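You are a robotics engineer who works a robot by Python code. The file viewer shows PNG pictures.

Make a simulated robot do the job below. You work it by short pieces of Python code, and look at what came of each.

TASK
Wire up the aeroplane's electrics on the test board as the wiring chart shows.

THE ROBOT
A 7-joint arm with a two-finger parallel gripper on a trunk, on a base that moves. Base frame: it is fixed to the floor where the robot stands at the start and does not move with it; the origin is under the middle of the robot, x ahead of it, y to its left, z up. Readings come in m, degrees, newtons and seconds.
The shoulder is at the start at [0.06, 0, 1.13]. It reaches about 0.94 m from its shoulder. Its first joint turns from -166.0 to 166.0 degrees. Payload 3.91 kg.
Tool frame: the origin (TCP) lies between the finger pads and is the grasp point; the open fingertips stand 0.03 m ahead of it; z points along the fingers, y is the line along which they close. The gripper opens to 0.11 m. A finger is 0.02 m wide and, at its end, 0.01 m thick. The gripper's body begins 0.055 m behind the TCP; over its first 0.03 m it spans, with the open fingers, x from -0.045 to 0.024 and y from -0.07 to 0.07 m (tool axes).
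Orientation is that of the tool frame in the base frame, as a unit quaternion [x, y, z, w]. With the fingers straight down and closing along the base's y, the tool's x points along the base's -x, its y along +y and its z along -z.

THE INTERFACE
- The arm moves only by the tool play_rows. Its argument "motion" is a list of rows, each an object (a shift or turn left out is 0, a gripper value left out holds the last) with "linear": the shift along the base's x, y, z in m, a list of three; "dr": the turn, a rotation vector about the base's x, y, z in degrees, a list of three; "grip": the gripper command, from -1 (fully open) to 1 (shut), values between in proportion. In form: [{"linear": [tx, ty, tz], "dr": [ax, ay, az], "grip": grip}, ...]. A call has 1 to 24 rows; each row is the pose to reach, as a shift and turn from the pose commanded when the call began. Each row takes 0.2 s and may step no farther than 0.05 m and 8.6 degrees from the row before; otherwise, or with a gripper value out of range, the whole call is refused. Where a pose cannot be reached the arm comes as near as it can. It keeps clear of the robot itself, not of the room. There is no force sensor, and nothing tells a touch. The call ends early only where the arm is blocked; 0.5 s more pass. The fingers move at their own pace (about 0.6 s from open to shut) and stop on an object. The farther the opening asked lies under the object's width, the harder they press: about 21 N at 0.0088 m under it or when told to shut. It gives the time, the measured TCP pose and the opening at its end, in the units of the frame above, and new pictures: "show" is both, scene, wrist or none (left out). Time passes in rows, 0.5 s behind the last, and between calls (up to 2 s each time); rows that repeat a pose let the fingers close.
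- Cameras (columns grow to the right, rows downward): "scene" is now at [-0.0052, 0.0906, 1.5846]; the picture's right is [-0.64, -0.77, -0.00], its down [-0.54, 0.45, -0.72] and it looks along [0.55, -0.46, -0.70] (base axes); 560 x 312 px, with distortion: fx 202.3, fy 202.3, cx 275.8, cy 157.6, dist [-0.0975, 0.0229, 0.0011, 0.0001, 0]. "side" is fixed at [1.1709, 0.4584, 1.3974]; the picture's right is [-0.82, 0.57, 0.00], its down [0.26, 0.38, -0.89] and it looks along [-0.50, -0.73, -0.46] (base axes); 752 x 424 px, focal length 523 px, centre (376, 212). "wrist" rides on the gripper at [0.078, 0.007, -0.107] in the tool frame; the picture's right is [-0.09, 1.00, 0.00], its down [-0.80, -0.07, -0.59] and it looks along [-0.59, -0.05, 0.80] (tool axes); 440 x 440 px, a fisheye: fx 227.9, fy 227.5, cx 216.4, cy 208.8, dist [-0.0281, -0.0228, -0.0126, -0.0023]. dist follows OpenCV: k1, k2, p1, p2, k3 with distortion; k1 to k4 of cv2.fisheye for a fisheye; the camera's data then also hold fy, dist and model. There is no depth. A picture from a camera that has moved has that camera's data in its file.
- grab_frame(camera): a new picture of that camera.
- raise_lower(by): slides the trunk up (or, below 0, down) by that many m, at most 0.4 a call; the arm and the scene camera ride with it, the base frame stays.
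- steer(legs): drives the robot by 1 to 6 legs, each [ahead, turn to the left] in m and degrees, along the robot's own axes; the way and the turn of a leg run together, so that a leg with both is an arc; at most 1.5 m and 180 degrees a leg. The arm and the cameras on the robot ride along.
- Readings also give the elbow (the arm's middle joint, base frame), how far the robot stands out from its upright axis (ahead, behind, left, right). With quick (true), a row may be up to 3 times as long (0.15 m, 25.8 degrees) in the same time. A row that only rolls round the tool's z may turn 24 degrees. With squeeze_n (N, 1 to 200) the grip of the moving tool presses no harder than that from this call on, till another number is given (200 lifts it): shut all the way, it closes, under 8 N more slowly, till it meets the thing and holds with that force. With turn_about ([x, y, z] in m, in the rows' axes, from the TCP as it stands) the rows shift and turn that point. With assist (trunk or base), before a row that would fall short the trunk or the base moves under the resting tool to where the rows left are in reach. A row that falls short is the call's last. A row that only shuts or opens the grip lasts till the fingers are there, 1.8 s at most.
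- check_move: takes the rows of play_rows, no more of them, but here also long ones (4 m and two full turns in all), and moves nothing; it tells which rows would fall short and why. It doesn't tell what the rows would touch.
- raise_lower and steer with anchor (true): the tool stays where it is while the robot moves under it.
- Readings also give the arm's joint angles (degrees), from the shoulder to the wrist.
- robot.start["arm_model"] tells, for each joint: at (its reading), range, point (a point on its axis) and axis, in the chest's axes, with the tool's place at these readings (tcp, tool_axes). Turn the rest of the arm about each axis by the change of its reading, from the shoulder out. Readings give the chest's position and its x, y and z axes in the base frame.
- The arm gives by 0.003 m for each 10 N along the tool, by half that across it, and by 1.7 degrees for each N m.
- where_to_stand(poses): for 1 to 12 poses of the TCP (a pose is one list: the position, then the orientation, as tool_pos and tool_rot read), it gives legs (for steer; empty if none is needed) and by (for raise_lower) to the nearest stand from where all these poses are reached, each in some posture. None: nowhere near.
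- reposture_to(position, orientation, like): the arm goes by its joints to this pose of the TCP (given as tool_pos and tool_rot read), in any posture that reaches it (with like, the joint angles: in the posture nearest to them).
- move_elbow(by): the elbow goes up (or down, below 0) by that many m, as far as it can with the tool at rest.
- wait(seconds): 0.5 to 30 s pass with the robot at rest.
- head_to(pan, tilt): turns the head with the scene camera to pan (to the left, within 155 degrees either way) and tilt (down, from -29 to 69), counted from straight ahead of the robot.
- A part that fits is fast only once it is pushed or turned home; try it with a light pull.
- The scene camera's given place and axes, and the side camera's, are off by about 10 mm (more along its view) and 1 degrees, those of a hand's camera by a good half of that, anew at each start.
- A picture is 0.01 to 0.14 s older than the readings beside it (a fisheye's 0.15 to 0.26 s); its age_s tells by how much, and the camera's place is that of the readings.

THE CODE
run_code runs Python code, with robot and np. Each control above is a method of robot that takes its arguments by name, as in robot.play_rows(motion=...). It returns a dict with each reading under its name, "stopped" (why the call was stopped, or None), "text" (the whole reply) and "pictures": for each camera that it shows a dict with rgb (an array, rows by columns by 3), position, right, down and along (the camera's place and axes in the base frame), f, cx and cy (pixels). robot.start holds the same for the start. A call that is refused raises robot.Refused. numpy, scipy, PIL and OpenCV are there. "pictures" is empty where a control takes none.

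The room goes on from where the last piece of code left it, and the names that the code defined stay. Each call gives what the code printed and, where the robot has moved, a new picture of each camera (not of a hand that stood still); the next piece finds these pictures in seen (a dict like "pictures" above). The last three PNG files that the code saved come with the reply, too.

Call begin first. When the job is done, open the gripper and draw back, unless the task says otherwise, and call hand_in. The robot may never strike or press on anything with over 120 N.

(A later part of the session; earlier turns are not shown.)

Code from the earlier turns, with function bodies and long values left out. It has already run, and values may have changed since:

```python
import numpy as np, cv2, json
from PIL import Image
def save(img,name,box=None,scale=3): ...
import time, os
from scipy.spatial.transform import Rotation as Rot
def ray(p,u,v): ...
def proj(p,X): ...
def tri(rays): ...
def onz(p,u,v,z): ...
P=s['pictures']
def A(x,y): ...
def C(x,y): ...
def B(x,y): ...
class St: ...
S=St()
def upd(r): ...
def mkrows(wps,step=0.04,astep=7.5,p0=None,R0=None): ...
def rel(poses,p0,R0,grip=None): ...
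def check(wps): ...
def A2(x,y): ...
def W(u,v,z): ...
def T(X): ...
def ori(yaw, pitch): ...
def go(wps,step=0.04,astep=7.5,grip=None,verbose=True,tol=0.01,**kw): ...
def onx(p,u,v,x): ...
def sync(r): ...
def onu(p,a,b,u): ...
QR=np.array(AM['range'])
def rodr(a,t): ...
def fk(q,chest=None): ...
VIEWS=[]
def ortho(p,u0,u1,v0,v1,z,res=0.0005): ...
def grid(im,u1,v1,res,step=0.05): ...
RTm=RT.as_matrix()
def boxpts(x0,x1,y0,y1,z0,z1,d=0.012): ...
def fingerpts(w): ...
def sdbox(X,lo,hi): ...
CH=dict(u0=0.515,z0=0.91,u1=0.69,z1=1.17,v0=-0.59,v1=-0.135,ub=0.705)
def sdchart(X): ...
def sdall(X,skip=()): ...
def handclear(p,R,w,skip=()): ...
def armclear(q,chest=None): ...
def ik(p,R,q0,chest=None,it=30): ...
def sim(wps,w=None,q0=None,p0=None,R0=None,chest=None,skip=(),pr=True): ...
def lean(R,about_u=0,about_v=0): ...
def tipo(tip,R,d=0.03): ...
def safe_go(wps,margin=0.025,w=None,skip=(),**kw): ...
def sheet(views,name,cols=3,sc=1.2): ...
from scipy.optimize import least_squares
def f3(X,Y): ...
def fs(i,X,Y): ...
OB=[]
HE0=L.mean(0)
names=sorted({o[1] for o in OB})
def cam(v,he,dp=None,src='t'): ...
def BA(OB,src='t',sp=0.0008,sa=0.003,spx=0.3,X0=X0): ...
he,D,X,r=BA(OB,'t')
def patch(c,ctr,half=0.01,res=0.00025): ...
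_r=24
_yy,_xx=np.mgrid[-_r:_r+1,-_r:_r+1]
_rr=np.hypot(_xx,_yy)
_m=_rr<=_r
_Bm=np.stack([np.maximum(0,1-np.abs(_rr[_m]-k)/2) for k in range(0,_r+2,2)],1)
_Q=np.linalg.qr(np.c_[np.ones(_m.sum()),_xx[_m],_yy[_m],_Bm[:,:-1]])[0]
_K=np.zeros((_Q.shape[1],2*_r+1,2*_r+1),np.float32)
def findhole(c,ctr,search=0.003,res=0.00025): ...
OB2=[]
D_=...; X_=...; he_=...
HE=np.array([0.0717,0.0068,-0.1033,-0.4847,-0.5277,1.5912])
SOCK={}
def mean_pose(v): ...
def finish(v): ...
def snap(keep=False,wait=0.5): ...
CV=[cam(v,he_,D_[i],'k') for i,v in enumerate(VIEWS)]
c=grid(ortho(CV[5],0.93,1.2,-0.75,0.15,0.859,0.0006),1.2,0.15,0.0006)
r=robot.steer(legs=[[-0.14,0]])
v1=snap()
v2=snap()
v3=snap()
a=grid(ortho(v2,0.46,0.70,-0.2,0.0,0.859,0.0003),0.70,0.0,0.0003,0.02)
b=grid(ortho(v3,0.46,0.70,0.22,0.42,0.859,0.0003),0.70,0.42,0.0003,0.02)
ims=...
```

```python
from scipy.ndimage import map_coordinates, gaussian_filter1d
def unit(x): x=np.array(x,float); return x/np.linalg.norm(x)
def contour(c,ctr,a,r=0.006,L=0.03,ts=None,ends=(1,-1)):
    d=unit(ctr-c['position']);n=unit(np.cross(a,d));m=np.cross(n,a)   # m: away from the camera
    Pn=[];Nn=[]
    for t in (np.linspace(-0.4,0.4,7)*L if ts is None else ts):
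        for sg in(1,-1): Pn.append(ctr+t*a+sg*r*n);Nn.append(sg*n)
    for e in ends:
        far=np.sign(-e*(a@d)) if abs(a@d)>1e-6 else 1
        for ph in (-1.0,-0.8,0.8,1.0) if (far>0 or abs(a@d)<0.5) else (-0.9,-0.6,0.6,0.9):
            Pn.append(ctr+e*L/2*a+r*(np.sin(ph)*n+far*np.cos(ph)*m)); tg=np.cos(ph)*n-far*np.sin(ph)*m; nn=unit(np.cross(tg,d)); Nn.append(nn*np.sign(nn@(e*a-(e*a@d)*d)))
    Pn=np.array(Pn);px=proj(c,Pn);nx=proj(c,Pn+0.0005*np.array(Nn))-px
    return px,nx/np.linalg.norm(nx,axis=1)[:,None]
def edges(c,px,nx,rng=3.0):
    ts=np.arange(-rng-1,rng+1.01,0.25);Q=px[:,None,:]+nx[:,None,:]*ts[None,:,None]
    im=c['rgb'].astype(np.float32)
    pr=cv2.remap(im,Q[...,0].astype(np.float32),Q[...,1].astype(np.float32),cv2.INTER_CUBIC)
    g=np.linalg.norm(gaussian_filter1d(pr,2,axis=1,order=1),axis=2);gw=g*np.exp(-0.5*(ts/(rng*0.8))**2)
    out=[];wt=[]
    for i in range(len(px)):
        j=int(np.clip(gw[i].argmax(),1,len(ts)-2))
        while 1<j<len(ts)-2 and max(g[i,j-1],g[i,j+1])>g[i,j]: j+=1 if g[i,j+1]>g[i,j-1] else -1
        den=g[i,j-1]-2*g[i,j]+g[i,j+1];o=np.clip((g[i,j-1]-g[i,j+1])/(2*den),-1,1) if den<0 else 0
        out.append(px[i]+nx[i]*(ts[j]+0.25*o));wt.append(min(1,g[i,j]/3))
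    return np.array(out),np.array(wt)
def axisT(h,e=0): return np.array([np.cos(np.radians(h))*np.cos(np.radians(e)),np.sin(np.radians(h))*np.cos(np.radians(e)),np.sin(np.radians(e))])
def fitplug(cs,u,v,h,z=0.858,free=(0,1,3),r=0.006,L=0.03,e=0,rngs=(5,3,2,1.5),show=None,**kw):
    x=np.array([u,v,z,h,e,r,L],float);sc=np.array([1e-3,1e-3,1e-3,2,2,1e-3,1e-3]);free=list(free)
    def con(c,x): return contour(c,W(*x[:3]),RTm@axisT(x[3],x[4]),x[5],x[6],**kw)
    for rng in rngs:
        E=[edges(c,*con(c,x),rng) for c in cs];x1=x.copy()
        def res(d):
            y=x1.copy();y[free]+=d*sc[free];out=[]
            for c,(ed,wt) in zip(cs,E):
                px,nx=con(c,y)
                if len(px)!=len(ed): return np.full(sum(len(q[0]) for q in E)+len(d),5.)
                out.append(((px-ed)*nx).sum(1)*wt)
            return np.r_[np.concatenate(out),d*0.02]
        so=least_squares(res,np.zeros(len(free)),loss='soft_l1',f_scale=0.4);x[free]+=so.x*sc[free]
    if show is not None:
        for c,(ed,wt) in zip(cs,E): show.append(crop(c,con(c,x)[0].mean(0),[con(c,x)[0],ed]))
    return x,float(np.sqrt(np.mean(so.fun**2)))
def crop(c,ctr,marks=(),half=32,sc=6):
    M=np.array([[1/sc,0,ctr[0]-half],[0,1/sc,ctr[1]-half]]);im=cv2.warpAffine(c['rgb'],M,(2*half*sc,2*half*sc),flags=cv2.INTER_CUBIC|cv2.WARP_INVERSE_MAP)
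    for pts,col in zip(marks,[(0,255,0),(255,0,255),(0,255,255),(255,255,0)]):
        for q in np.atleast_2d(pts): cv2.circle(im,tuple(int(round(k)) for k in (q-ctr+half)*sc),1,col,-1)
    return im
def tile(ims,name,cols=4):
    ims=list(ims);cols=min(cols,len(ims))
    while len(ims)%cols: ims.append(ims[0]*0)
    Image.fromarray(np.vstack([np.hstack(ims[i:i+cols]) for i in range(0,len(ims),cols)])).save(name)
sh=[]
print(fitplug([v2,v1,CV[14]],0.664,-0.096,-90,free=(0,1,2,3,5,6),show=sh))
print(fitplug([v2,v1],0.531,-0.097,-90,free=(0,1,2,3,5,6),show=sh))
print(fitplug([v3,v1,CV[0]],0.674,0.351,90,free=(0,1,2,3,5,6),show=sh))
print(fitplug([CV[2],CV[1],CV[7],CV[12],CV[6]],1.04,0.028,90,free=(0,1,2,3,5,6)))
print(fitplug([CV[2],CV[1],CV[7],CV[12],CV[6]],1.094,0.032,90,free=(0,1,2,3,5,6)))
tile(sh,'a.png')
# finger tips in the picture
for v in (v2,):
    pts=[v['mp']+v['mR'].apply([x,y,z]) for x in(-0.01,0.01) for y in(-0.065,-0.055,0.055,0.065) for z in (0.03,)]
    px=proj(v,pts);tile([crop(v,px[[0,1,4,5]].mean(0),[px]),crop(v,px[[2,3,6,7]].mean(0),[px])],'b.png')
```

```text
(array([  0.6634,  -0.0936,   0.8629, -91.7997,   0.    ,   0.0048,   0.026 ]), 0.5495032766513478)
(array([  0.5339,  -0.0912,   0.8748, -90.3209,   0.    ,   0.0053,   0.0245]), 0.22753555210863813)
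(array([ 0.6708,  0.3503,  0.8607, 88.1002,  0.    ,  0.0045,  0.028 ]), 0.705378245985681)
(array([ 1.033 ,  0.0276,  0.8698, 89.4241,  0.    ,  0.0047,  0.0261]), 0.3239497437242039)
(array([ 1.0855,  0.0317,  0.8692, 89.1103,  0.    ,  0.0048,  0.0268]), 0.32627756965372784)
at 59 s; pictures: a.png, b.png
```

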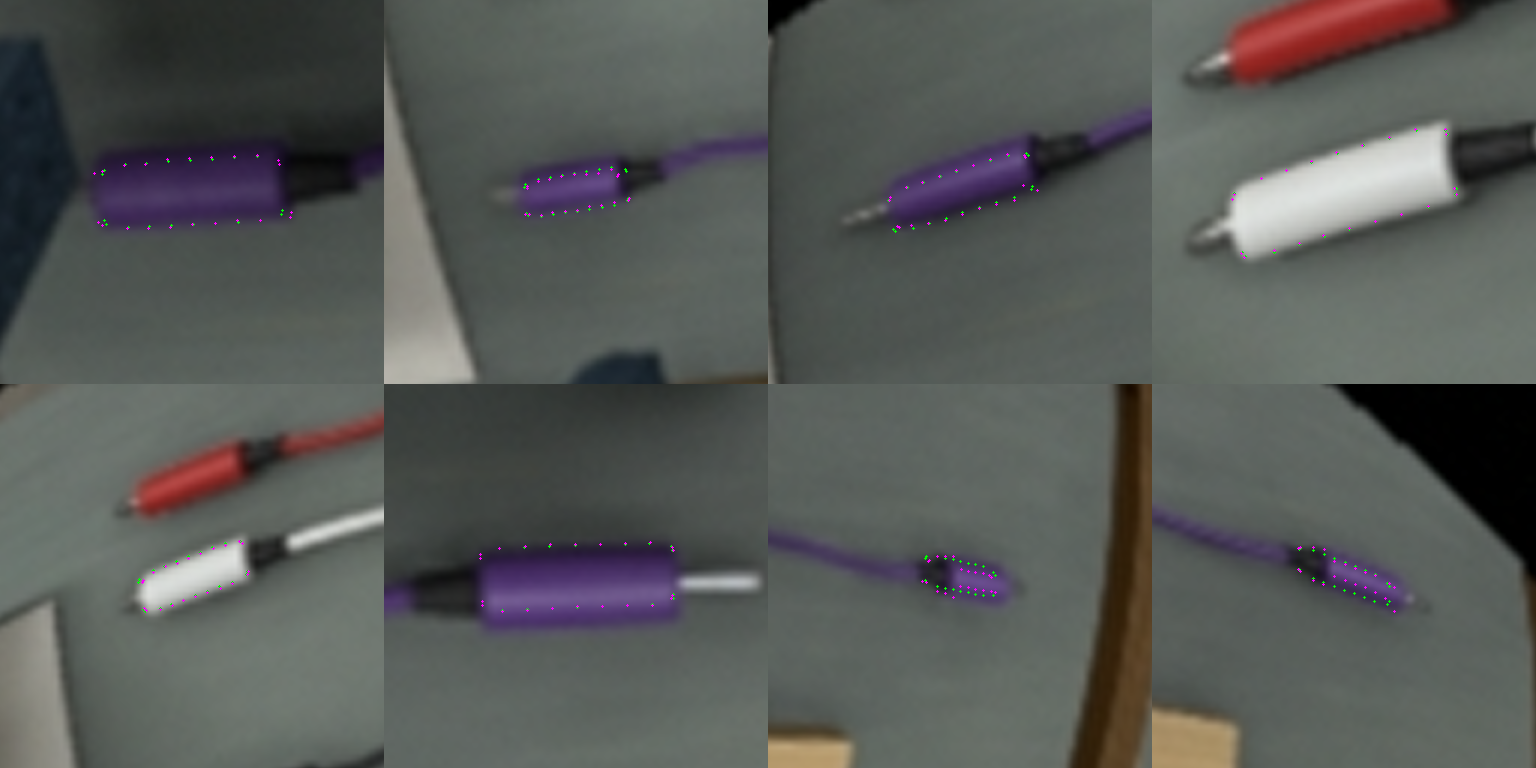

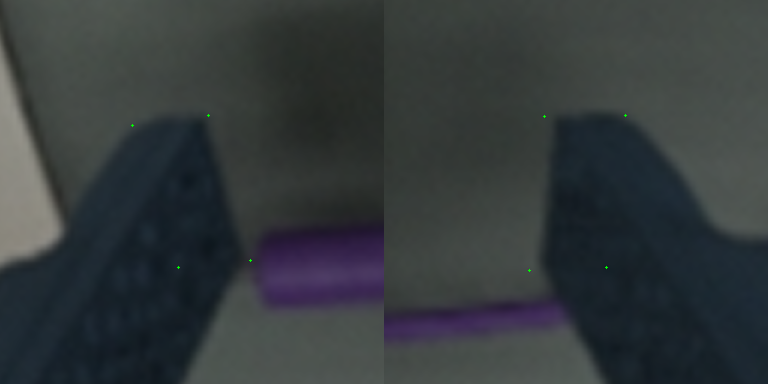

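```python
def triT(l):
    X,e=tri(l);return T(X),e
# stain
rs=[]
for c in (v1,v3,CV[0],CV[1],CV[11],CV[13]):
    im,n=patch(c,np.array([0.692,0.267,0.858]),0.015);k=(im[...,0]-im[...,2])/(im.sum(2)+1);k=cv2.GaussianBlur(k,(0,0),3);k-=np.median(k)
    m=np.clip(k-0.5*k.max(),0,None);i,j=[(m*g).sum()/m.sum() for g in np.mgrid[:2*n+1,:2*n+1]]
    x=np.array([0.692-(i-n)*0.00025,0.267-(j-n)*0.00025,0.858]);print(x,k.max(),T(c['position']))
    if k.max()>0.04: rs.append((c['position'],unit(W(*x)-c['position'])))
print('stain',triT(rs))
for ctr in ([0.771,0.0095,0.869],[0.776,0.089,0.869],[0.898,0.094,0.869],[0.898,-0.088,0.869]):
    rs=[]
    for c in CV:
        px=proj(c,W(*ctr))[0]
        if np.hypot(*(px-[216,209]))>205 or px[1]>235: continue
        im,n=patch(c,np.array(ctr),0.004);g=cv2.GaussianBlur(im.sum(2),(0,0),3);i,j=np.unravel_index(g.argmin(),g.shape)
        if 3<i<2*n-3 and 3<j<2*n-3 and np.median(g)-g.min()>80: rs.append((c['position'],unit(W(ctr[0]-(i-n)*0.00025,ctr[1]-(j-n)*0.00025,ctr[2])-c['position'])))
    print('tab',triT(rs))
def cent(c,ctr,f,half=0.022):
    im,n=patch(c,np.array(ctr),half);k=f(im);m=(k>0.5*(np.percentile(k,97)+np.median(k))).astype(np.uint8)
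    m=cv2.morphologyEx(m,cv2.MORPH_OPEN,cv2.getStructuringElement(cv2.MORPH_ELLIPSE,(27,27)));i,j=np.argwhere(m).mean(0)
    return (c['position'],unit(W(ctr[0]-(i-n)*0.00025,ctr[1]-(j-n)*0.00025,ctr[2])-c['position']))
print('pink',triT([cent(c,[1.037,0.028,0.862],lambda im:(im[...,0]-im[...,1])/(im.sum(2)+1)) for c in (CV[2],CV[1],CV[7],CV[12],CV[6],CV[8])]))
print('yel',triT([cent(c,[1.09,0.032,0.862],lambda im:(im[...,0]-im[...,2])/(im.sum(2)+1)) for c in (CV[2],CV[1],CV[7],CV[12],CV[6],CV[8])]))
print('pur',triT([cent(c,[0.664,-0.096,0.862],lambda im:(im[...,2]-im[...,1])/(im.sum(2)+1)) for c in (v1,v2,CV[14],CV[6],CV[7],CV[0],CV[9])]))
```

```text
[0.6975 0.269  0.858 ] 0.093673125 [0.5713 0.0581 1.1632]
[0.6971 0.2667 0.858 ] 0.14696142 [0.5572 0.3367 1.0277]
[0.6971 0.2694 0.858 ] 0.10093973 [0.6794 0.1285 1.1757]
[0.686  0.2804 0.858 ] 0.69151473 [0.798  0.1274 1.1757]
[0.696  0.2707 0.858 ] 0.08497618 [ 0.7739 -0.0057  1.12  ]
[0.7055 0.2676 0.858 ] 0.31115443 [0.8237 0.0808 1.1695]
stain (array([0.6966, 0.2698, 0.8602]), [0.0019, 0.0025, 0.0013, 0.0119, 0.0009, 0.0092])
tab (array([0.7723, 0.0086, 0.8733]), [0.0004, 0.0005, 0.0009, 0.0024, 0.0003, 0.0007, 0.0003, 0.0005])
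tab (array([0.7771, 0.0871, 0.8743]), [0.0004, 0.0002, 0.0002, 0.0002])
tab (array([0.8969, 0.0915, 0.875 ]), [0.0001, 0.0004, 0.0002, 0.0002, 0.0003])
tab (array([ 0.8965, -0.086 ,  0.8754]), [0.0004, 0.0001, 0.0005])
pink (array([1.0329, 0.0272, 0.8692]), [0.0005, 0.0004, 0.0002, 0.0007, 0.0003, 0.0006])
yel (array([1.0844, 0.0308, 0.8694]), [0.0003, 0.0003, 0.0002, 0.001, 0.0001, 0.0006])
pur (array([ 0.6615, -0.0925,  0.8653]), [0.0008, 0.0007, 0.0007, 0.0013, 0.0003, 0.0003, 0.0011])
at 59 s; pictures: none, as the robot has not moved
```

```python
def gval(w): return float(np.clip(1-2*w/0.11,-1,1))
def setgrip(w,n=4,**kw):
    r=upd(robot.play_rows(motion=[{'grip':gval(w)}]*n,**kw)); return S.w
print(setgrip(0.03))
go([(W(0.62,0.33,0.90),ori(0,0))])
rows=[];vs=[]
for zt in np.arange(0.867,0.8575,-0.001):
    go([(W(0.62,0.33,zt+0.03),ori(0,0))],verbose=False);c=snap();vs.append(c)
    g=c['rgb'].astype(float)[0:110,150:330].sum(2);m=np.clip(g-500,0,None);cy_,cx_=[(m*k).sum()/m.sum() for k in np.mgrid[0:110,150:330]]
    print(round(zt,4),round(T(c['mp'])[2]-0.03,4),round(cx_,2),round(cy_,2))
    rows.append((zt,T(c['mp'])[2]-0.03))
    if len(rows)>2 and np.mean([b-a for a,b in rows[-2:]])-np.mean([b-a for a,b in rows[:3]])>0.002: break
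go([(W(0.62,0.33,0.93),ori(0,0))])
save(vs[-1]['rgb'],'a.png',(0,0,440,260),3)
```

```text
0.0298
at T [0.619  0.3297 0.9013] err mm [-1.  -0.3  1.3] 0.09 w 0.0298 q [-51.2  46.4 -21.8 112.7  35.3  27.7   3.9]
0.867 0.8672 227.35 42.13
0.866 0.8655 226.47 42.09
0.865 0.865 227.03 41.79
0.864 0.8632 227.04 41.16
0.863 0.8631 228.19 39.81
0.862 0.8622 228.15 39.63
0.861 0.8618 227.95 39.82
0.86 0.8599 228.98 39.18
0.859 0.8599 228.95 39.48
0.858 0.8599 229.14 39.53
at T [0.6202 0.3302 0.9291] err mm [ 0.2  0.2 -0.9] 0.09 w 0.0298 q [-52.6  43.  -24.1 113.   32.7  30.9   5.8]
at 73 s; pictures: scene, wrist, side, a.png
```

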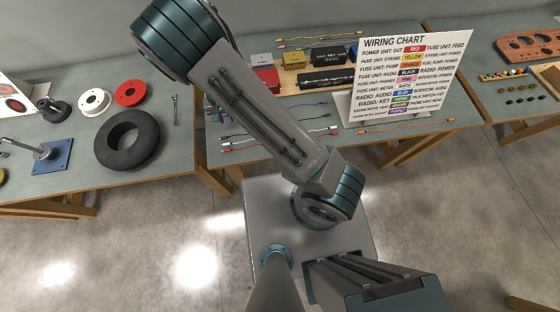

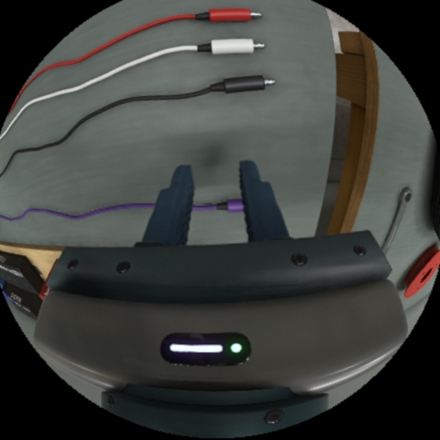

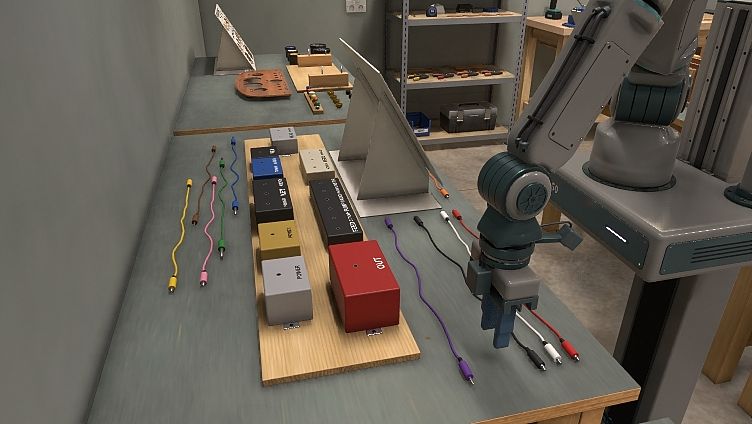

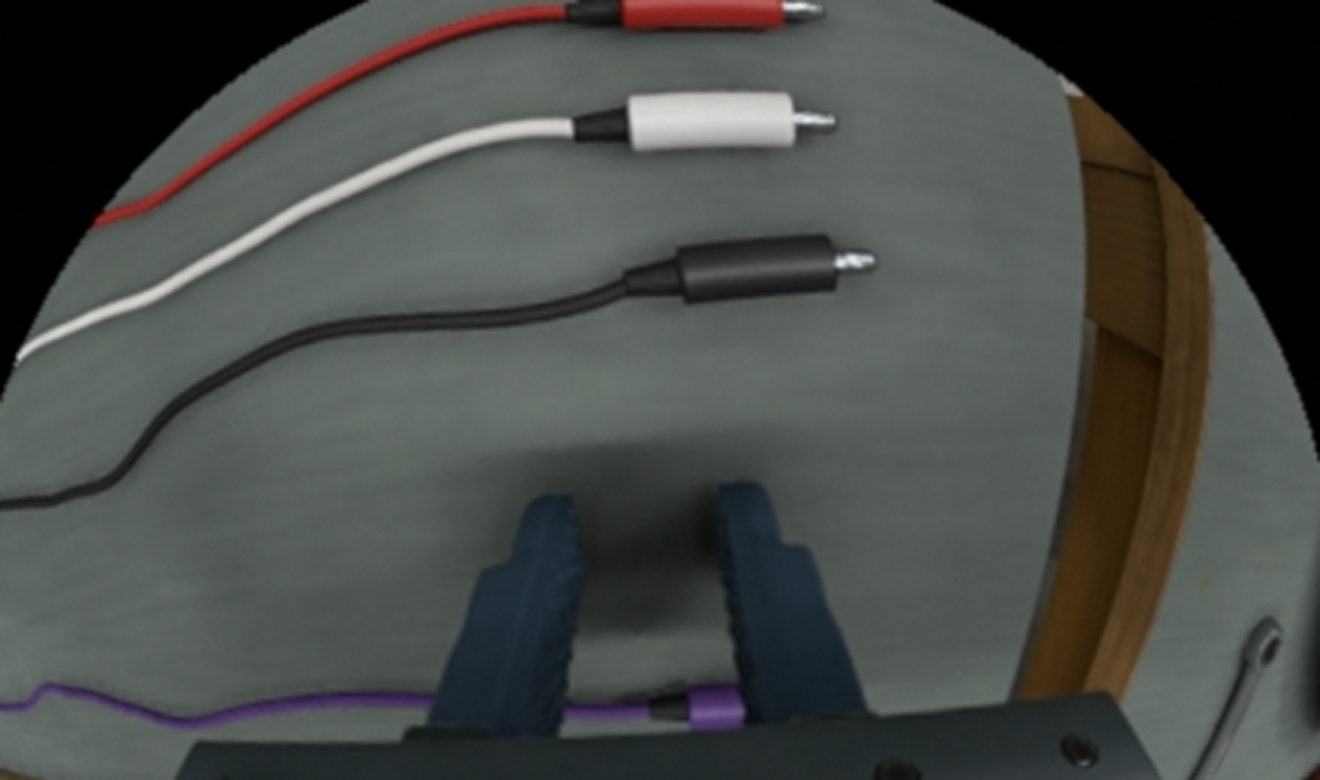

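```python
ZT=0.860
OBS={'board':([0.722,-0.692,0.8],[0.946,0.296,0.872]),'power':([0.735,0.097,0.8],[0.815,0.238,0.9425]),'strobe':([0.862,0.102,0.8],[0.931,0.194,0.9325]),
'pump':([0.862,-0.048,0.8],[0.931,0.044,0.9225]),'radio':([0.862,-0.248,0.8],[0.931,-0.097,0.9275]),'intercom':([0.862,-0.393,0.8],[0.931,-0.292,0.9222]),
'talk':([0.862,-0.503,0.8],[0.931,-0.431,0.9122]),'probe':([0.80,-0.638,0.8],[0.869,-0.537,0.9222]),'fuse':([0.738,-0.265,0.8],[0.806,0.002,0.9072]),
'meter':([0.738,-0.467,0.8],[0.806,-0.317,0.9072]),'wall':([1.163,-2,0],[2,2,3]),'lefttable':([0.3,0.45,0],[1.3,2,0.90])}
CH.update(z1=1.176,ub=0.712)
c=vs[7]
Image.fromarray(grid(ortho(c,0.52,0.58,0.30,0.40,0.8657,0.0001),0.58,0.40,0.0001,0.005)).save('a.png')
def toolpt(c,px,axis,val):
    o,d=ray(c,*px);o=c['mR'].inv().apply(o-c['mp']);d=c['mR'].inv().apply(d);return o+d*(val-o[axis])/d[axis]
for px in [(66,243),(370,229),(48,282),(391,268),(35,330),(405,320)]: print(px,toolpt(c,px,0,0.024))
for px in [(573/3,495/3),(530/3,505/3),(512/3,565/3),(480/3,572/3),(428/3,728/3),(718/3,484/3),(765/3,490/3),(780/3,543/3),(808/3,548/3),(866/3,712/3)]: print(np.round(px),toolpt(c,px,0,0.010))
```

```text
(66, 243) [ 0.024  -0.0543 -0.0544]
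(370, 229) [ 0.024   0.0554 -0.0564]
(48, 282) [ 0.024  -0.0534 -0.0736]
(391, 268) [ 0.024   0.0549 -0.0743]
(35, 330) [ 0.024  -0.0518 -0.0939]
(405, 320) [ 0.024   0.0527 -0.0937]
[191. 165.] [ 0.01   -0.0148  0.0289]
[177. 168.] [ 0.01   -0.0238  0.026 ]
[171. 188.] [ 0.01   -0.0234  0.0014]
[160. 191.] [ 0.01   -0.0293 -0.0001]
[143. 243.] [ 0.01   -0.0288 -0.0401]
[239. 161.] [0.01   0.0162 0.029 ]
[255. 163.] [0.01   0.0257 0.0248]
[260. 181.] [0.01   0.0252 0.0024]
[269. 183.] [0.01   0.0299 0.0001]
[289. 237.] [ 0.01    0.0298 -0.0419]
at 73 s; pictures: a.png
```

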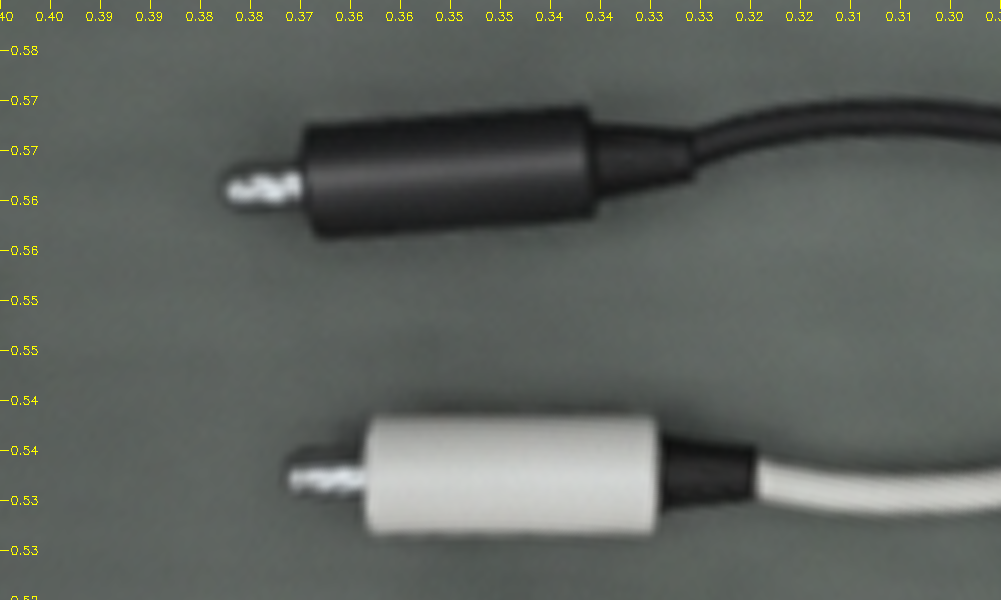

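```python
BODY=np.vstack([boxpts(-0.022,0.024,-0.057,0.057,-0.105,-0.055,0.016),boxpts(-0.045,-0.022,-0.035,0.035,-0.10,-0.055,0.016)])
def fingerpts(w):
    f=np.vstack([boxpts(-0.01,0.01,w/2,w/2+0.01,0.001,0.03,0.008),boxpts(-0.011,0.011,w/2,w/2+0.015,-0.055,0.001,0.012)])
    return np.vstack([f,f*[1,-1,1]])
ZP=0.8655
def pickpose(u,v,h,al=40,back=0.004,gap=0.0003,z0=None,roll=0):
    z0=ZT if z0 is None else z0
    R=ori(h+180,-(90-al)); a=RTm@axisT(h)
    if roll: R=Rot.from_rotvec(a*np.radians(roll))*R
    corner=W(u,v,z0+gap)-back*a
    if al>=89: corner=corner-0.01*a
    return corner-R.apply([-0.01,0,0.03]),R
def fitflat(c,u,v,h,f,z=None,half=0.028,show=None):
    z=ZP if z is None else z
    im,n=patch(c,np.array([u,v,z]),half);k=cv2.GaussianBlur(f(im).astype(np.float32),(0,0),1.5)
    k=(k-np.median(k))/(np.percentile(k,96)-np.median(k)+1e-6);k=np.clip(k,0,1)
    best=None;g=(np.arange(-80,81))*0.00025;Ug,Vg=np.meshgrid(-g,-g,indexing='ij')
    for hh in np.arange(h-24,h+24.1,1.5):
        a=axisT(hh);t=Ug*a[0]+Vg*a[1];l=-Ug*a[1]+Vg*a[0]
        ins=np.clip((0.0142-np.abs(t))/0.0005+.5,0,1)*np.clip((0.006-np.abs(l))/0.0005+.5,0,1);out=np.clip((0.017-np.abs(t))/0.0005+.5,0,1)*np.clip((0.009-np.abs(l))/0.0005+.5,0,1)
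        Kk=(2*ins-out).astype(np.float32);sc=cv2.matchTemplate(k-0.5,Kk,cv2.TM_CCORR)/np.abs(Kk).sum()*2;i,j=np.unravel_index(sc.argmax(),sc.shape)
        if best is None or sc[i,j]>best[0]: best=(sc[i,j],u-(i+80-n)*0.00025,v-(j+80-n)*0.00025,hh)
    if show is not None:
        o=cv2.resize(np.clip(im,0,255).astype(np.uint8),(384,384),interpolation=cv2.INTER_CUBIC);a=axisT(best[3])[:2];b=np.array([-a[1],a[0]]);ct=np.array(best[1:3])
        for sa,sb in((1,1),(1,-1),(-1,1),(-1,-1),(1.6,0)):
            q=ct+sa*0.014*a+sb*0.0055*b;cv2.circle(o,(int(192-(q[1]-v)/half*191),int(192-(q[0]-u)/half*191)),2,(0,255,0),-1)
        show.append(o)
    return np.array(best[1:]),round(float(best[0]),2)
def _n(im): return im.sum(2)+15
COL=dict(purple=lambda im:(im[...,2]-im[...,1])/_n(im),pink=lambda im:(im[...,0]-im[...,1])/_n(im),red=lambda im:(im[...,0]-im[...,1])/_n(im),
 yellow=lambda im:(im[...,0]-im[...,2])/_n(im),orange=lambda im:(im[...,0]-im[...,2])/_n(im),brown=lambda im:(im[...,0]-im[...,1])/_n(im),
 green=lambda im:(im[...,1]-(im[...,0]+im[...,2])/2)/_n(im),blue=lambda im:(im[...,2]-im[...,0])/_n(im),white=lambda im:im.sum(2),black=lambda im:-im.sum(2))
sh=[];x,sc=fitflat(v3,0.67,0.35,90,COL['purple'],show=sh);print(x,sc)
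pp,pR=pickpose(*x);print(handclear(pp,pR,0.03))
up=np.array([0,0,1.])
wps=[(W(0.62,0.33,0.98),ori(0,0)),(W(0.66,0.32,0.97),ori(-90,-25)),(pp+0.025*up,pR)]
if safe_go(wps,margin=0.012):
    c=snap();x2,sc=fitflat(c,*x,COL['purple'],show=sh);print(x2,sc)
tile(sh,'a.png')
```

```text
[ 0.6695  0.35   88.5   ] 0.61
{'finger': (0.0003, 'table'), 'body': (0.0115, 'power'), 'cam': (0.091, 'power'), 'wrist': (0.028, 'power')}
at T [0.67   0.3304 0.9131] err mm [1.  1.  0.9] 0.28 w 0.0298 q [-25.4  52.4 -14.9 114.1  97.   58.5  20.5]
[ 0.6695  0.3507 88.5   ] 0.75
at 77 s; pictures: scene, wrist, side, a.png
```

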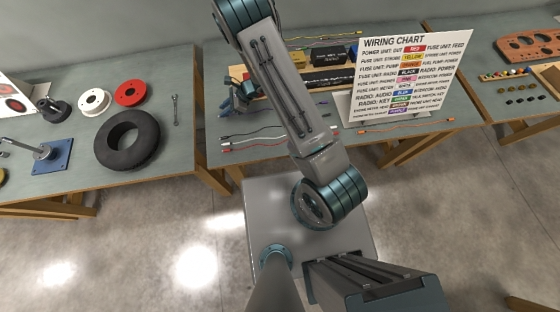

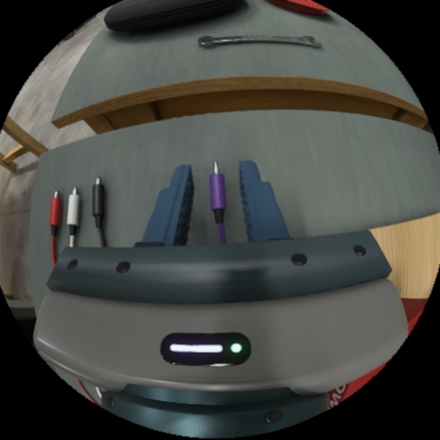

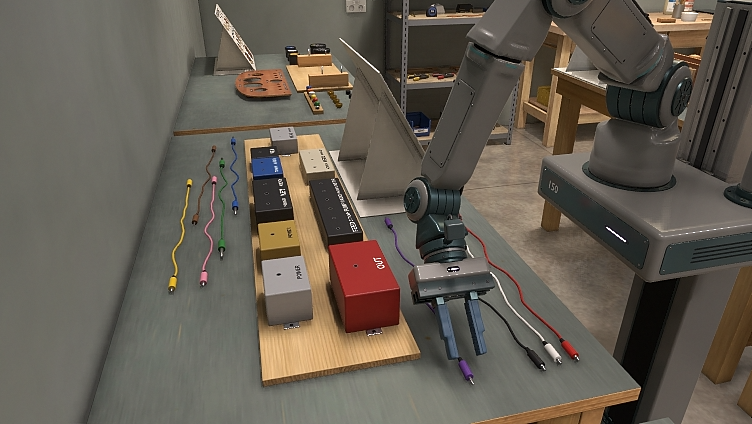

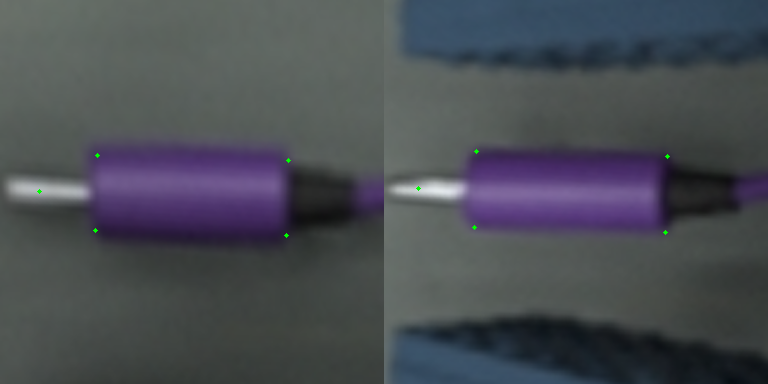

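```python
x=x2;pp,pR=pickpose(*x)
b=c['mp']-c['cp'];print(T(b))
go([(pp+0.006*up-0.5*b,pR)],step=0.01);c=snap();b=(b+c['mp']-c['cp'])/2;print(T(b))
go([(pp-b,pR)],step=0.01);c0=snap();print(T(c0['mp']-pp))
sd0=robot.grab_frame(camera='side')['pictures']['side']
print(setgrip(0.016,3),setgrip(0.0,5))
c1=snap();print(T(c1['mp']-pp))
go([(S.cp+0.05*up,pR)],step=0.015);c2=snap()
sd1=robot.grab_frame(camera='side')['pictures']['side']
tile([crop(k,np.array([217,172]),half=48,sc=4) for k in (c0,c1,c2)],'a.png')
tile([crop(k,np.array([455,345]),half=64,sc=4) for k in (sd0,sd1)],'b.png')
```

```text
[0.0008 0.0007 0.0002]
at T [0.6701 0.3301 0.895 ] err mm [1.5 0.2 1.9] 0.22 w 0.0298 q [-24.9  55.  -14.2 113.1  98.3  58.4  18.7]
[0.0007 0.0003 0.0007]
at T [0.6708 0.3292 0.8872] err mm [ 2.5 -0.8  0.7] 0.32 w 0.0298 q [-24.7  56.  -14.  112.6  98.7  58.4  18.1]
[ 0.0014 -0.001  -0.0004]
0.016 0.0109
[ 0.0015 -0.0007 -0.0007]
at T [0.6677 0.3301 0.9363] err mm [-0.6  0.2 -0.2] 0.18 w 0.0109 q [-26.1  49.  -15.8 115.5  95.1  58.4  23. ]
at 84 s; pictures: scene, wrist, side, a.png, b.png
```

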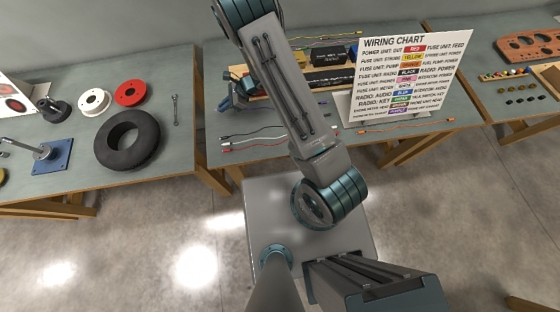

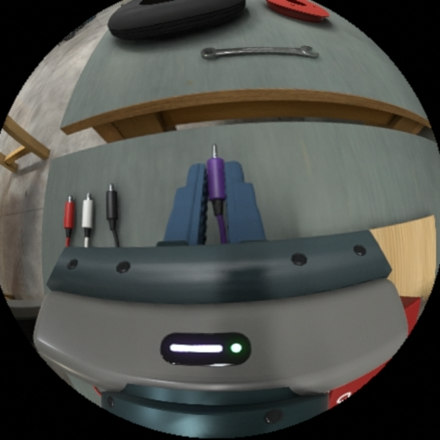

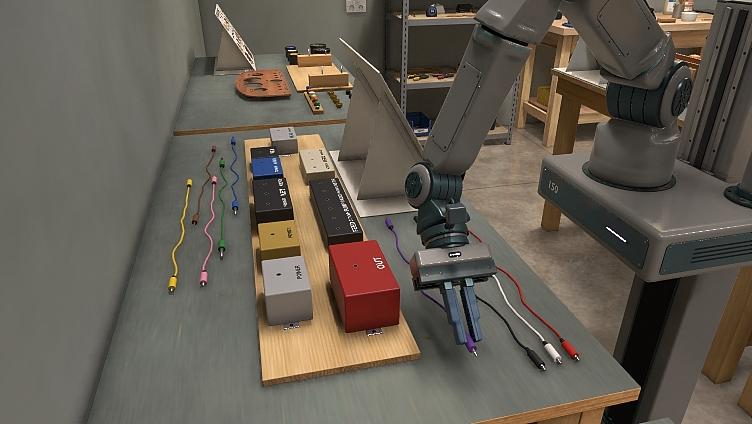

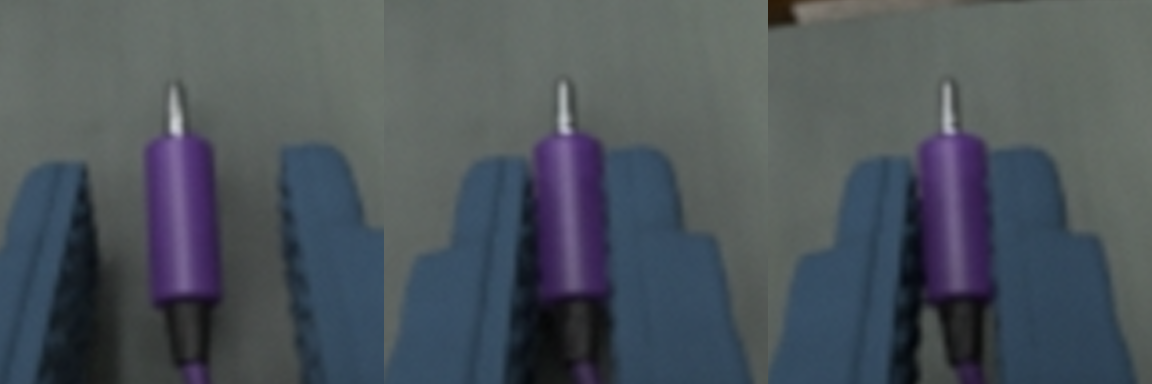

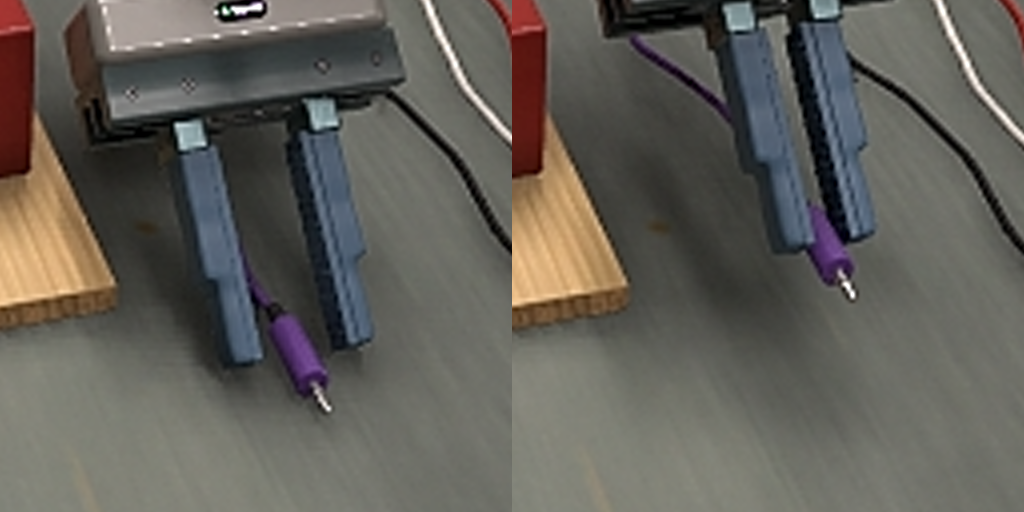

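```python
class Hd: pass
H=Hd(); H.al=40
H.a=np.array([np.sin(np.radians(40)),0,np.cos(np.radians(40))]); H.c=c1['mR'].inv().apply(W(x[0],x[1],ZP)-c1['mp']); H.c[1]=0.0006; print(H.c)
def plugpose(u,v,z,yaw,el=-90,pt=0.0):
    # pose that puts the point pt along the plug axis (from the body's centre) at (u,v,z); el: pin elevation
    R=ori(yaw,-(90-H.al)-el); return W(u,v,z)-R.apply(H.c+pt*H.a),R
wps=[plugpose(0.62,0.30,0.97,-90,-20),plugpose(0.60,0.22,0.96,-90,-90)]
safe_go(wps,margin=0.01);c3=snap();sd1=robot.grab_frame(camera='side')['pictures']['side']
wps=[plugpose(0.64,0.22,0.96,-50,-90)]
print(sim(wps,pr=False));print(check(wps))
tile([crop(k,np.array([217,172]),half=48,sc=4) for k in (c2,c3)],'a.png')
save(sd1['rgb'],'b.png',(360,150,660,424),3)
```

```text
[-0.0024  0.0006  0.0298]
at T [0.5995 0.2406 0.9817] err mm [ 0.1 -0.3  0.4] 0.26 w 0.0109 q [-82.6  60.7 -59.7 111.3  19.   55.1 106.6]
(np.float64(3.975154584267644e-06), array([-86.5135,  53.8311, -57.3899, 124.7749,   8.0091,  21.4679,  85.3528]), {'finger': (0.0828, 'power'), 'body': (0.1201, 'power'), 'cam': (0.1095, 'lefttable'), 'wrist': (0.1657, 'power'), 'arm': (0.191, 'lefttable')})
every row is in reach
at 88 s; pictures: scene, wrist, side, a.png, b.png
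```

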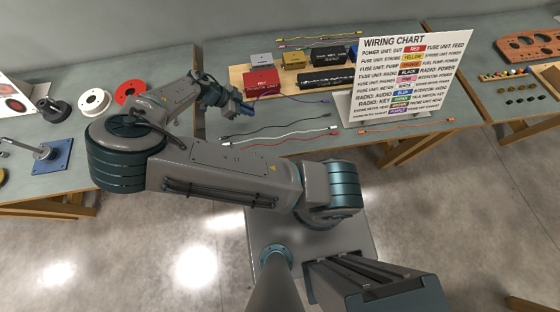

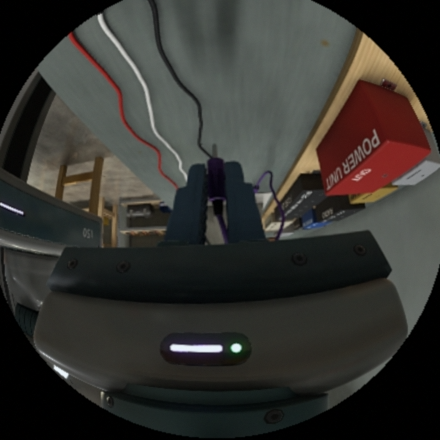

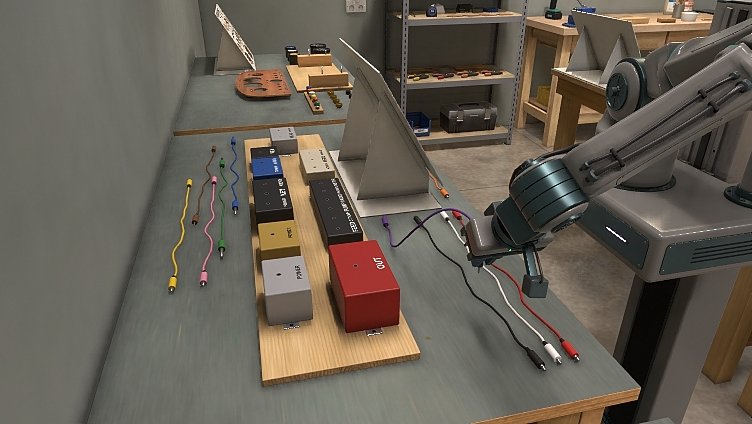

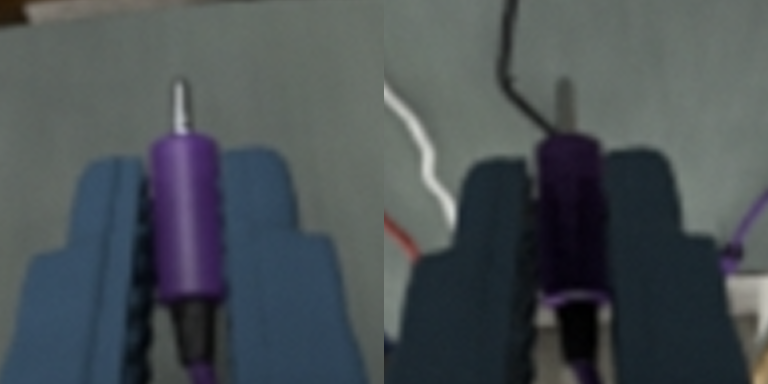

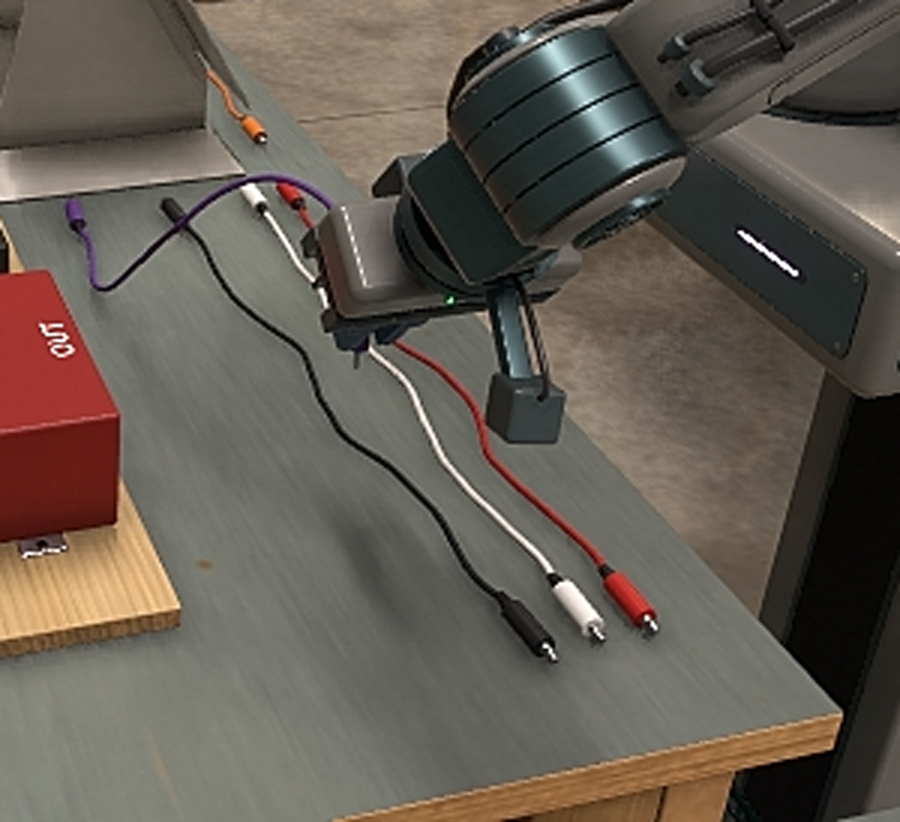

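```python
def chestat(u,v=0.073,z=1.1645): return (W(u,v,z),RTm.copy())
def manifold(p,R,q0,chest,n=22,st=8):
    q,e=ik(p,R,q0,chest,it=60)
    if e>1e-3: return []
    out=[q]
    for sg in(1,-1):
        qq=q.copy();prev=None
        for i in range(n):
            a,b,pts,ax=fk(qq,chest);J=np.vstack([np.cross(ax,a-pts).T,0.3*ax.T]);nv=np.linalg.svd(J)[2][-1]
            nv=nv*sg if prev is None else nv*np.sign(nv@prev);prev=nv
            q2=qq+st*nv
            if (q2<QR[:,0]+2).any() or (q2>QR[:,1]-2).any():break
            qq,e=ik(p,R,q2,chest,it=5)
            if e>1e-3:break
            out.append(qq)
    return out
QS=np.array([0,50,-40,80,30,60,0.])
def bestarm(p,R,chest,q0=QS):
    m=manifold(p,R,q0,chest)
    if not m: return None,None
    cl=[armclear(q,chest)[0] for q in m];i=int(np.argmax(cl));return cl[i],m[i]
t0=time.time()
for bu in (0.40,0.50):
    ch=chestat(bu);print('base',bu)
    for n in ['B_EXH','B_HEAD','M_EXH','M_POW','T_KEY','I_AUD','F_METER','F_RADIO']:
        out=[]
        for yaw in (-130,-110,-90,-70,-50,-30,0):
            p,R=plugpose(*SOCK[n],yaw,pt=0.014);hc=handclear(p,R,0.011);hc.pop('finger');cl,q=bestarm(p,R,ch)
            out.append('%d:%s/%d'%(yaw,'--' if cl is None else int(cl*1000),1000*min(v[0] for v in hc.values())))
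        print(n,' '.join(out))
print(time.time()-t0)
```

```text
base 0.4
B_EXH -130:--/53 -110:-12/52 -90:24/52 -70:20/29 -50:-8/-16 -30:-42/-50 0:-66/-45
B_HEAD -130:-22/53 -110:27/43 -90:46/42 -70:35/29 -50:-8/-16 -30:-42/-50 0:-62/-70
M_EXH -130:101/27 -110:77/27 -90:25/17 -70:-26/-34 -50:-72/-80 -30:-72/-88 0:-55/-82
M_POW -130:111/22 -110:77/22 -90:25/17 -70:-26/-34 -50:-72/-80 -30:-72/-88 0:-55/-82
T_KEY -130:47/51 -110:88/36 -90:106/32 -70:97/32 -50:41/43 -30:18/10 0:-2/-10
I_AUD -130:99/61 -110:128/40 -90:126/37 -70:95/37 -50:52/44 -30:16/11 0:-1/-9
F_METER -130:111/22 -110:82/22 -90:--/19 -70:--/-18 -50:--/-58 -30:--/-88 0:--/-81
F_RADIO -130:116/27 -110:119/27 -90:--/30 -70:--/11 -50:--/-6 -30:--/-24 0:--/-74
base 0.5
B_EXH -130:16/53 -110:39/52 -90:43/52 -70:31/29 -50:-8/-16 -30:-42/-50 0:-57/-45
B_HEAD -130:53/53 -110:70/43 -90:72/42 -70:37/29 -50:-32/-16 -30:-42/-50 0:-62/-70
M_EXH -130:112/27 -110:77/27 -90:25/17 -70:-26/-34 -50:-72/-80 -30:-72/-88 0:-55/-82
M_POW -130:111/22 -110:77/22 -90:--/17 -70:--/-34 -50:--/-80 -30:--/-88 0:-55/-82
T_KEY -130:99/51 -110:115/36 -90:119/32 -70:92/32 -50:51/43 -30:-17/10 0:-2/-10
I_AUD -130:99/61 -110:128/40 -90:126/37 -70:98/37 -50:52/44 -30:18/11 0:-1/-9
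F_METER -130:111/22 -110:--/22 -90:--/19 -70:--/-18 -50:--/-58 -30:--/-88 0:--/-81
F_RADIO -130:--/27 -110:--/27 -90:--/30 -70:--/11 -50:--/-6 -30:--/-24 0:--/-74
18.31903910636902
at 88 s; pictures: none, as the robot has not moved
```

```python
ch=chestat(0.50);t0=time.time()
for h,al in [(-90,40),(-45,40),(0,40),(45,40),(90,40),(-90,90)]:
    print('heading',h,'al',al)
    for u in (1.10,1.04,0.98):
        out=[]
        for v in (0.1,-0.1,-0.2,-0.3,-0.4,-0.5,-0.6):
            p,R=pickpose(u,v,h,al);hc=handclear(p,R,0.025);hc.pop('finger');hm=min(x[0] for x in hc.values())
            cl,q=bestarm(p,R,ch) if hm>-0.01 else (None,None)
            out.append('%.1f:%s/%d'%(v,'--' if cl is None else int(cl*1000),1000*hm))
        print('  ',u,' '.join(out))
print(time.time()-t0)
```

```text
heading -90 al 40
   1.1 0.1:3/-5 -0.1:3/-5 -0.2:3/-5 -0.3:3/-5 -0.4:3/-5 -0.5:3/-5 -0.6:--/-5
   1.04 0.1:63/28 -0.1:63/28 -0.2:63/28 -0.3:63/28 -0.4:63/28 -0.5:63/28 -0.6:38/28
   0.98 0.1:69/-8 -0.1:42/-8 -0.2:48/-8 -0.3:43/-8 -0.4:43/-8 -0.5:48/5 -0.6:52/9
heading -45 al 40
   1.1 0.1:41/28 -0.1:45/28 -0.2:43/28 -0.3:41/28 -0.4:44/28 -0.5:46/28 -0.6:-61/28
   1.04 0.1:32/-4 -0.1:36/-4 -0.2:34/-4 -0.3:31/-4 -0.4:35/-4 -0.5:36/3 -0.6:26/16
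   0.98 0.1:--/-32 -0.1:--/-19 -0.2:--/-30 -0.3:--/-20 -0.4:--/-30 -0.5:--/-24 -0.6:28/-4
heading 0 al 40
   1.1 0.1:--/13 -0.1:31/17 -0.2:31/17 -0.3:36/22 -0.4:37/22 -0.5:5/28 -0.6:--/28
   1.04 0.1:--/-15 -0.1:--/-10 -0.2:--/-10 -0.3:36/-5 -0.4:37/-5 -0.5:11/-4 -0.6:--/16
   0.98 0.1:--/-33 -0.1:--/-30 -0.2:--/-30 -0.3:--/-26 -0.4:--/-26 -0.5:--/-24 -0.6:-83/-5
heading 45 al 40
   1.1 0.1:45/28 -0.1:41/28 -0.2:46/28 -0.3:51/28 -0.4:--/28 -0.5:--/28 -0.6:--/28
   1.04 0.1:36/-4 -0.1:31/-4 -0.2:36/0 -0.3:42/-4 -0.4:-18/3 -0.5:--/16 -0.6:--/16
   0.98 0.1:--/-19 -0.1:--/-30 -0.2:--/-21 -0.3:--/-30 -0.4:--/-20 -0.5:--/-2 -0.6:--/2
heading 90 al 40
   1.1 0.1:3/-5 -0.1:3/-5 -0.2:3/-5 -0.3:--/-5 -0.4:--/-5 -0.5:--/-5 -0.6:--/-5
   1.04 0.1:63/28 -0.1:63/28 -0.2:61/28 -0.3:--/28 -0.4:--/28 -0.5:--/28 -0.6:--/28
   0.98 0.1:45/-8 -0.1:48/-8 -0.2:48/0 -0.3:-3/-8 -0.4:--/-6 -0.5:--/16 -0.6:--/16
heading -90 al 90
   1.1 0.1:3/-5 -0.1:3/-5 -0.2:3/-5 -0.3:3/-5 -0.4:3/-5 -0.5:--/-5 -0.6:--/-5
   1.04 0.1:63/53 -0.1:63/55 -0.2:63/55 -0.3:63/55 -0.4:63/55 -0.5:--/55 -0.6:--/55
   0.98 0.1:110/12 -0.1:114/17 -0.2:114/17 -0.3:95/22 -0.4:56/23 -0.5:2/33 -0.6:--/58
14.729439735412598
at 88 s; pictures: none, as the robot has not moved
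```

```python
wps=[plugpose(0.66,0.12,1.08,-90,-80),plugpose(0.68,0.06,1.20,-80,-75),plugpose(0.70,0.08,1.30,-70,-75)]
safe_go(wps,margin=0.02,step=0.015,astep=4);c=snap(wait=2)
r=robot.head_to(pan=-25,tilt=50);
```

```text
at T [0.6935 0.0928 1.3264] err mm [-0.9 -0.8  0.4] 0.37 w 0.0109 q [-72.   22.1 -77.9  91.5  -1.1  73.4  67.5]
at 98 s; pictures: scene, wrist, side
```

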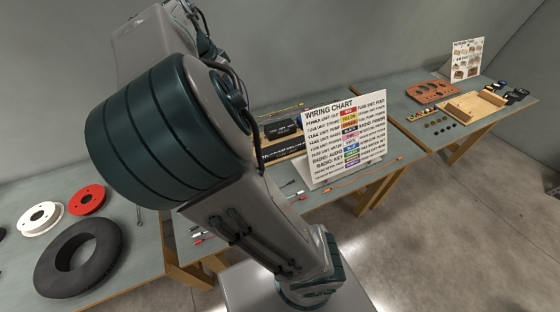

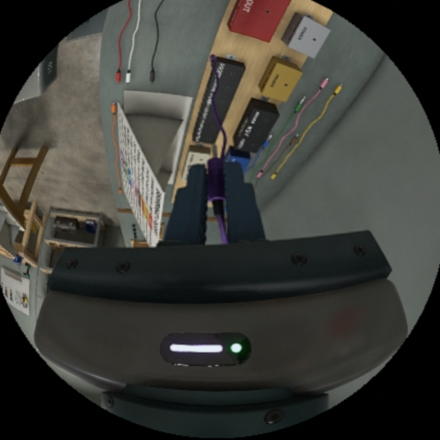

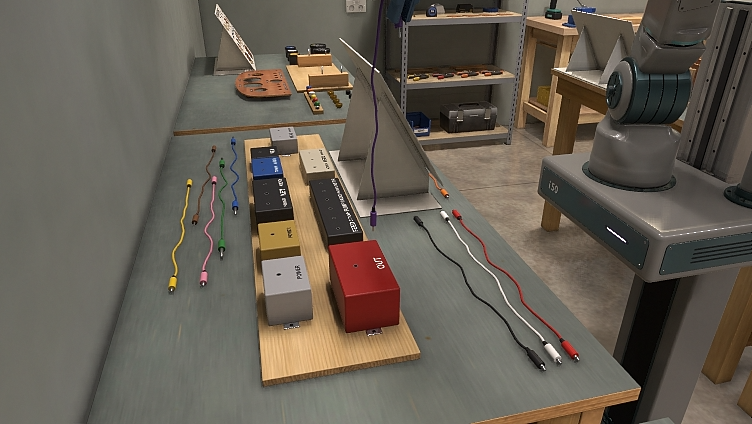

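```python
sd=seen['side']
# calibrate the side camera on the sockets
sob={'P_OUT':(616,496),'S_POW':(386,523),'U_POW':(367,402),'R_POW':(354,311),'R_KEY':(350,280),'R_AUD':(346,251),'F_FEED':(563,385),'F_STROBE':(552,353),'F_PUMP':(541,325),'F_RADIO':(531,298),'M_POW':(494,202),'M_HEAD':(486,179),'M_EXH':(479,158),'T_KEY':(331,156),'I_POW':(339,209),'I_AUD':(336,187)}
sd0_=P['side'];Rs0=Rot.from_matrix(np.stack([sd0_['right'],sd0_['down'],sd0_['along']],1))
def scam(x,rgb=None):
    c=dict(sd0_);c['position']=sd0_['position']+x[:3];c['right'],c['down'],c['along']=(Rot.from_rotvec(x[3:])*Rs0).as_matrix().T
    if rgb is not None:c['rgb']=rgb
    return c
XS=np.array([W(*SOCK[k]) for k in sob]);PX=np.array([[150+a/3-.33,100+b/3-.33] for a,b in sob.values()])
so=least_squares(lambda x:np.r_[(proj(scam(x),XS)-PX).ravel()/0.3,x[:3]/0.012,x[3:]/0.02],np.zeros(6));SX=so.x;print(SX,np.abs(so.fun[:-6]).max()*0.3,T(scam(SX)['position']))
def side(): return scam(SX,robot.grab_frame(camera='side')['pictures']['side']['rgb'])
sc_=scam(SX,sd['rgb'])
print('plug2',triT([ray(sc_,374,219),ray(c,212,60)]))
save(c['rgb'],'a.png',(60,40,300,260),4)
print('TL',triT([ray(sc_,380,73),ray(c,160,196)]))
print(S.r['stands out'])
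```

```text
[-0.0021  0.0078 -0.0005 -0.001  -0.0003 -0.0093] 0.36195097002541843 [0.9241 0.8541 1.3969]
plug2 (array([0.7211, 0.0149, 0.9384]), [0.0028, 0.0028])
TL (array([ 0.6635, -0.1627,  1.1677]), [0.0021, 0.0021])
[0.574, 0.259, 0.258, 0.258]
at 98 s; pictures: a.png
```

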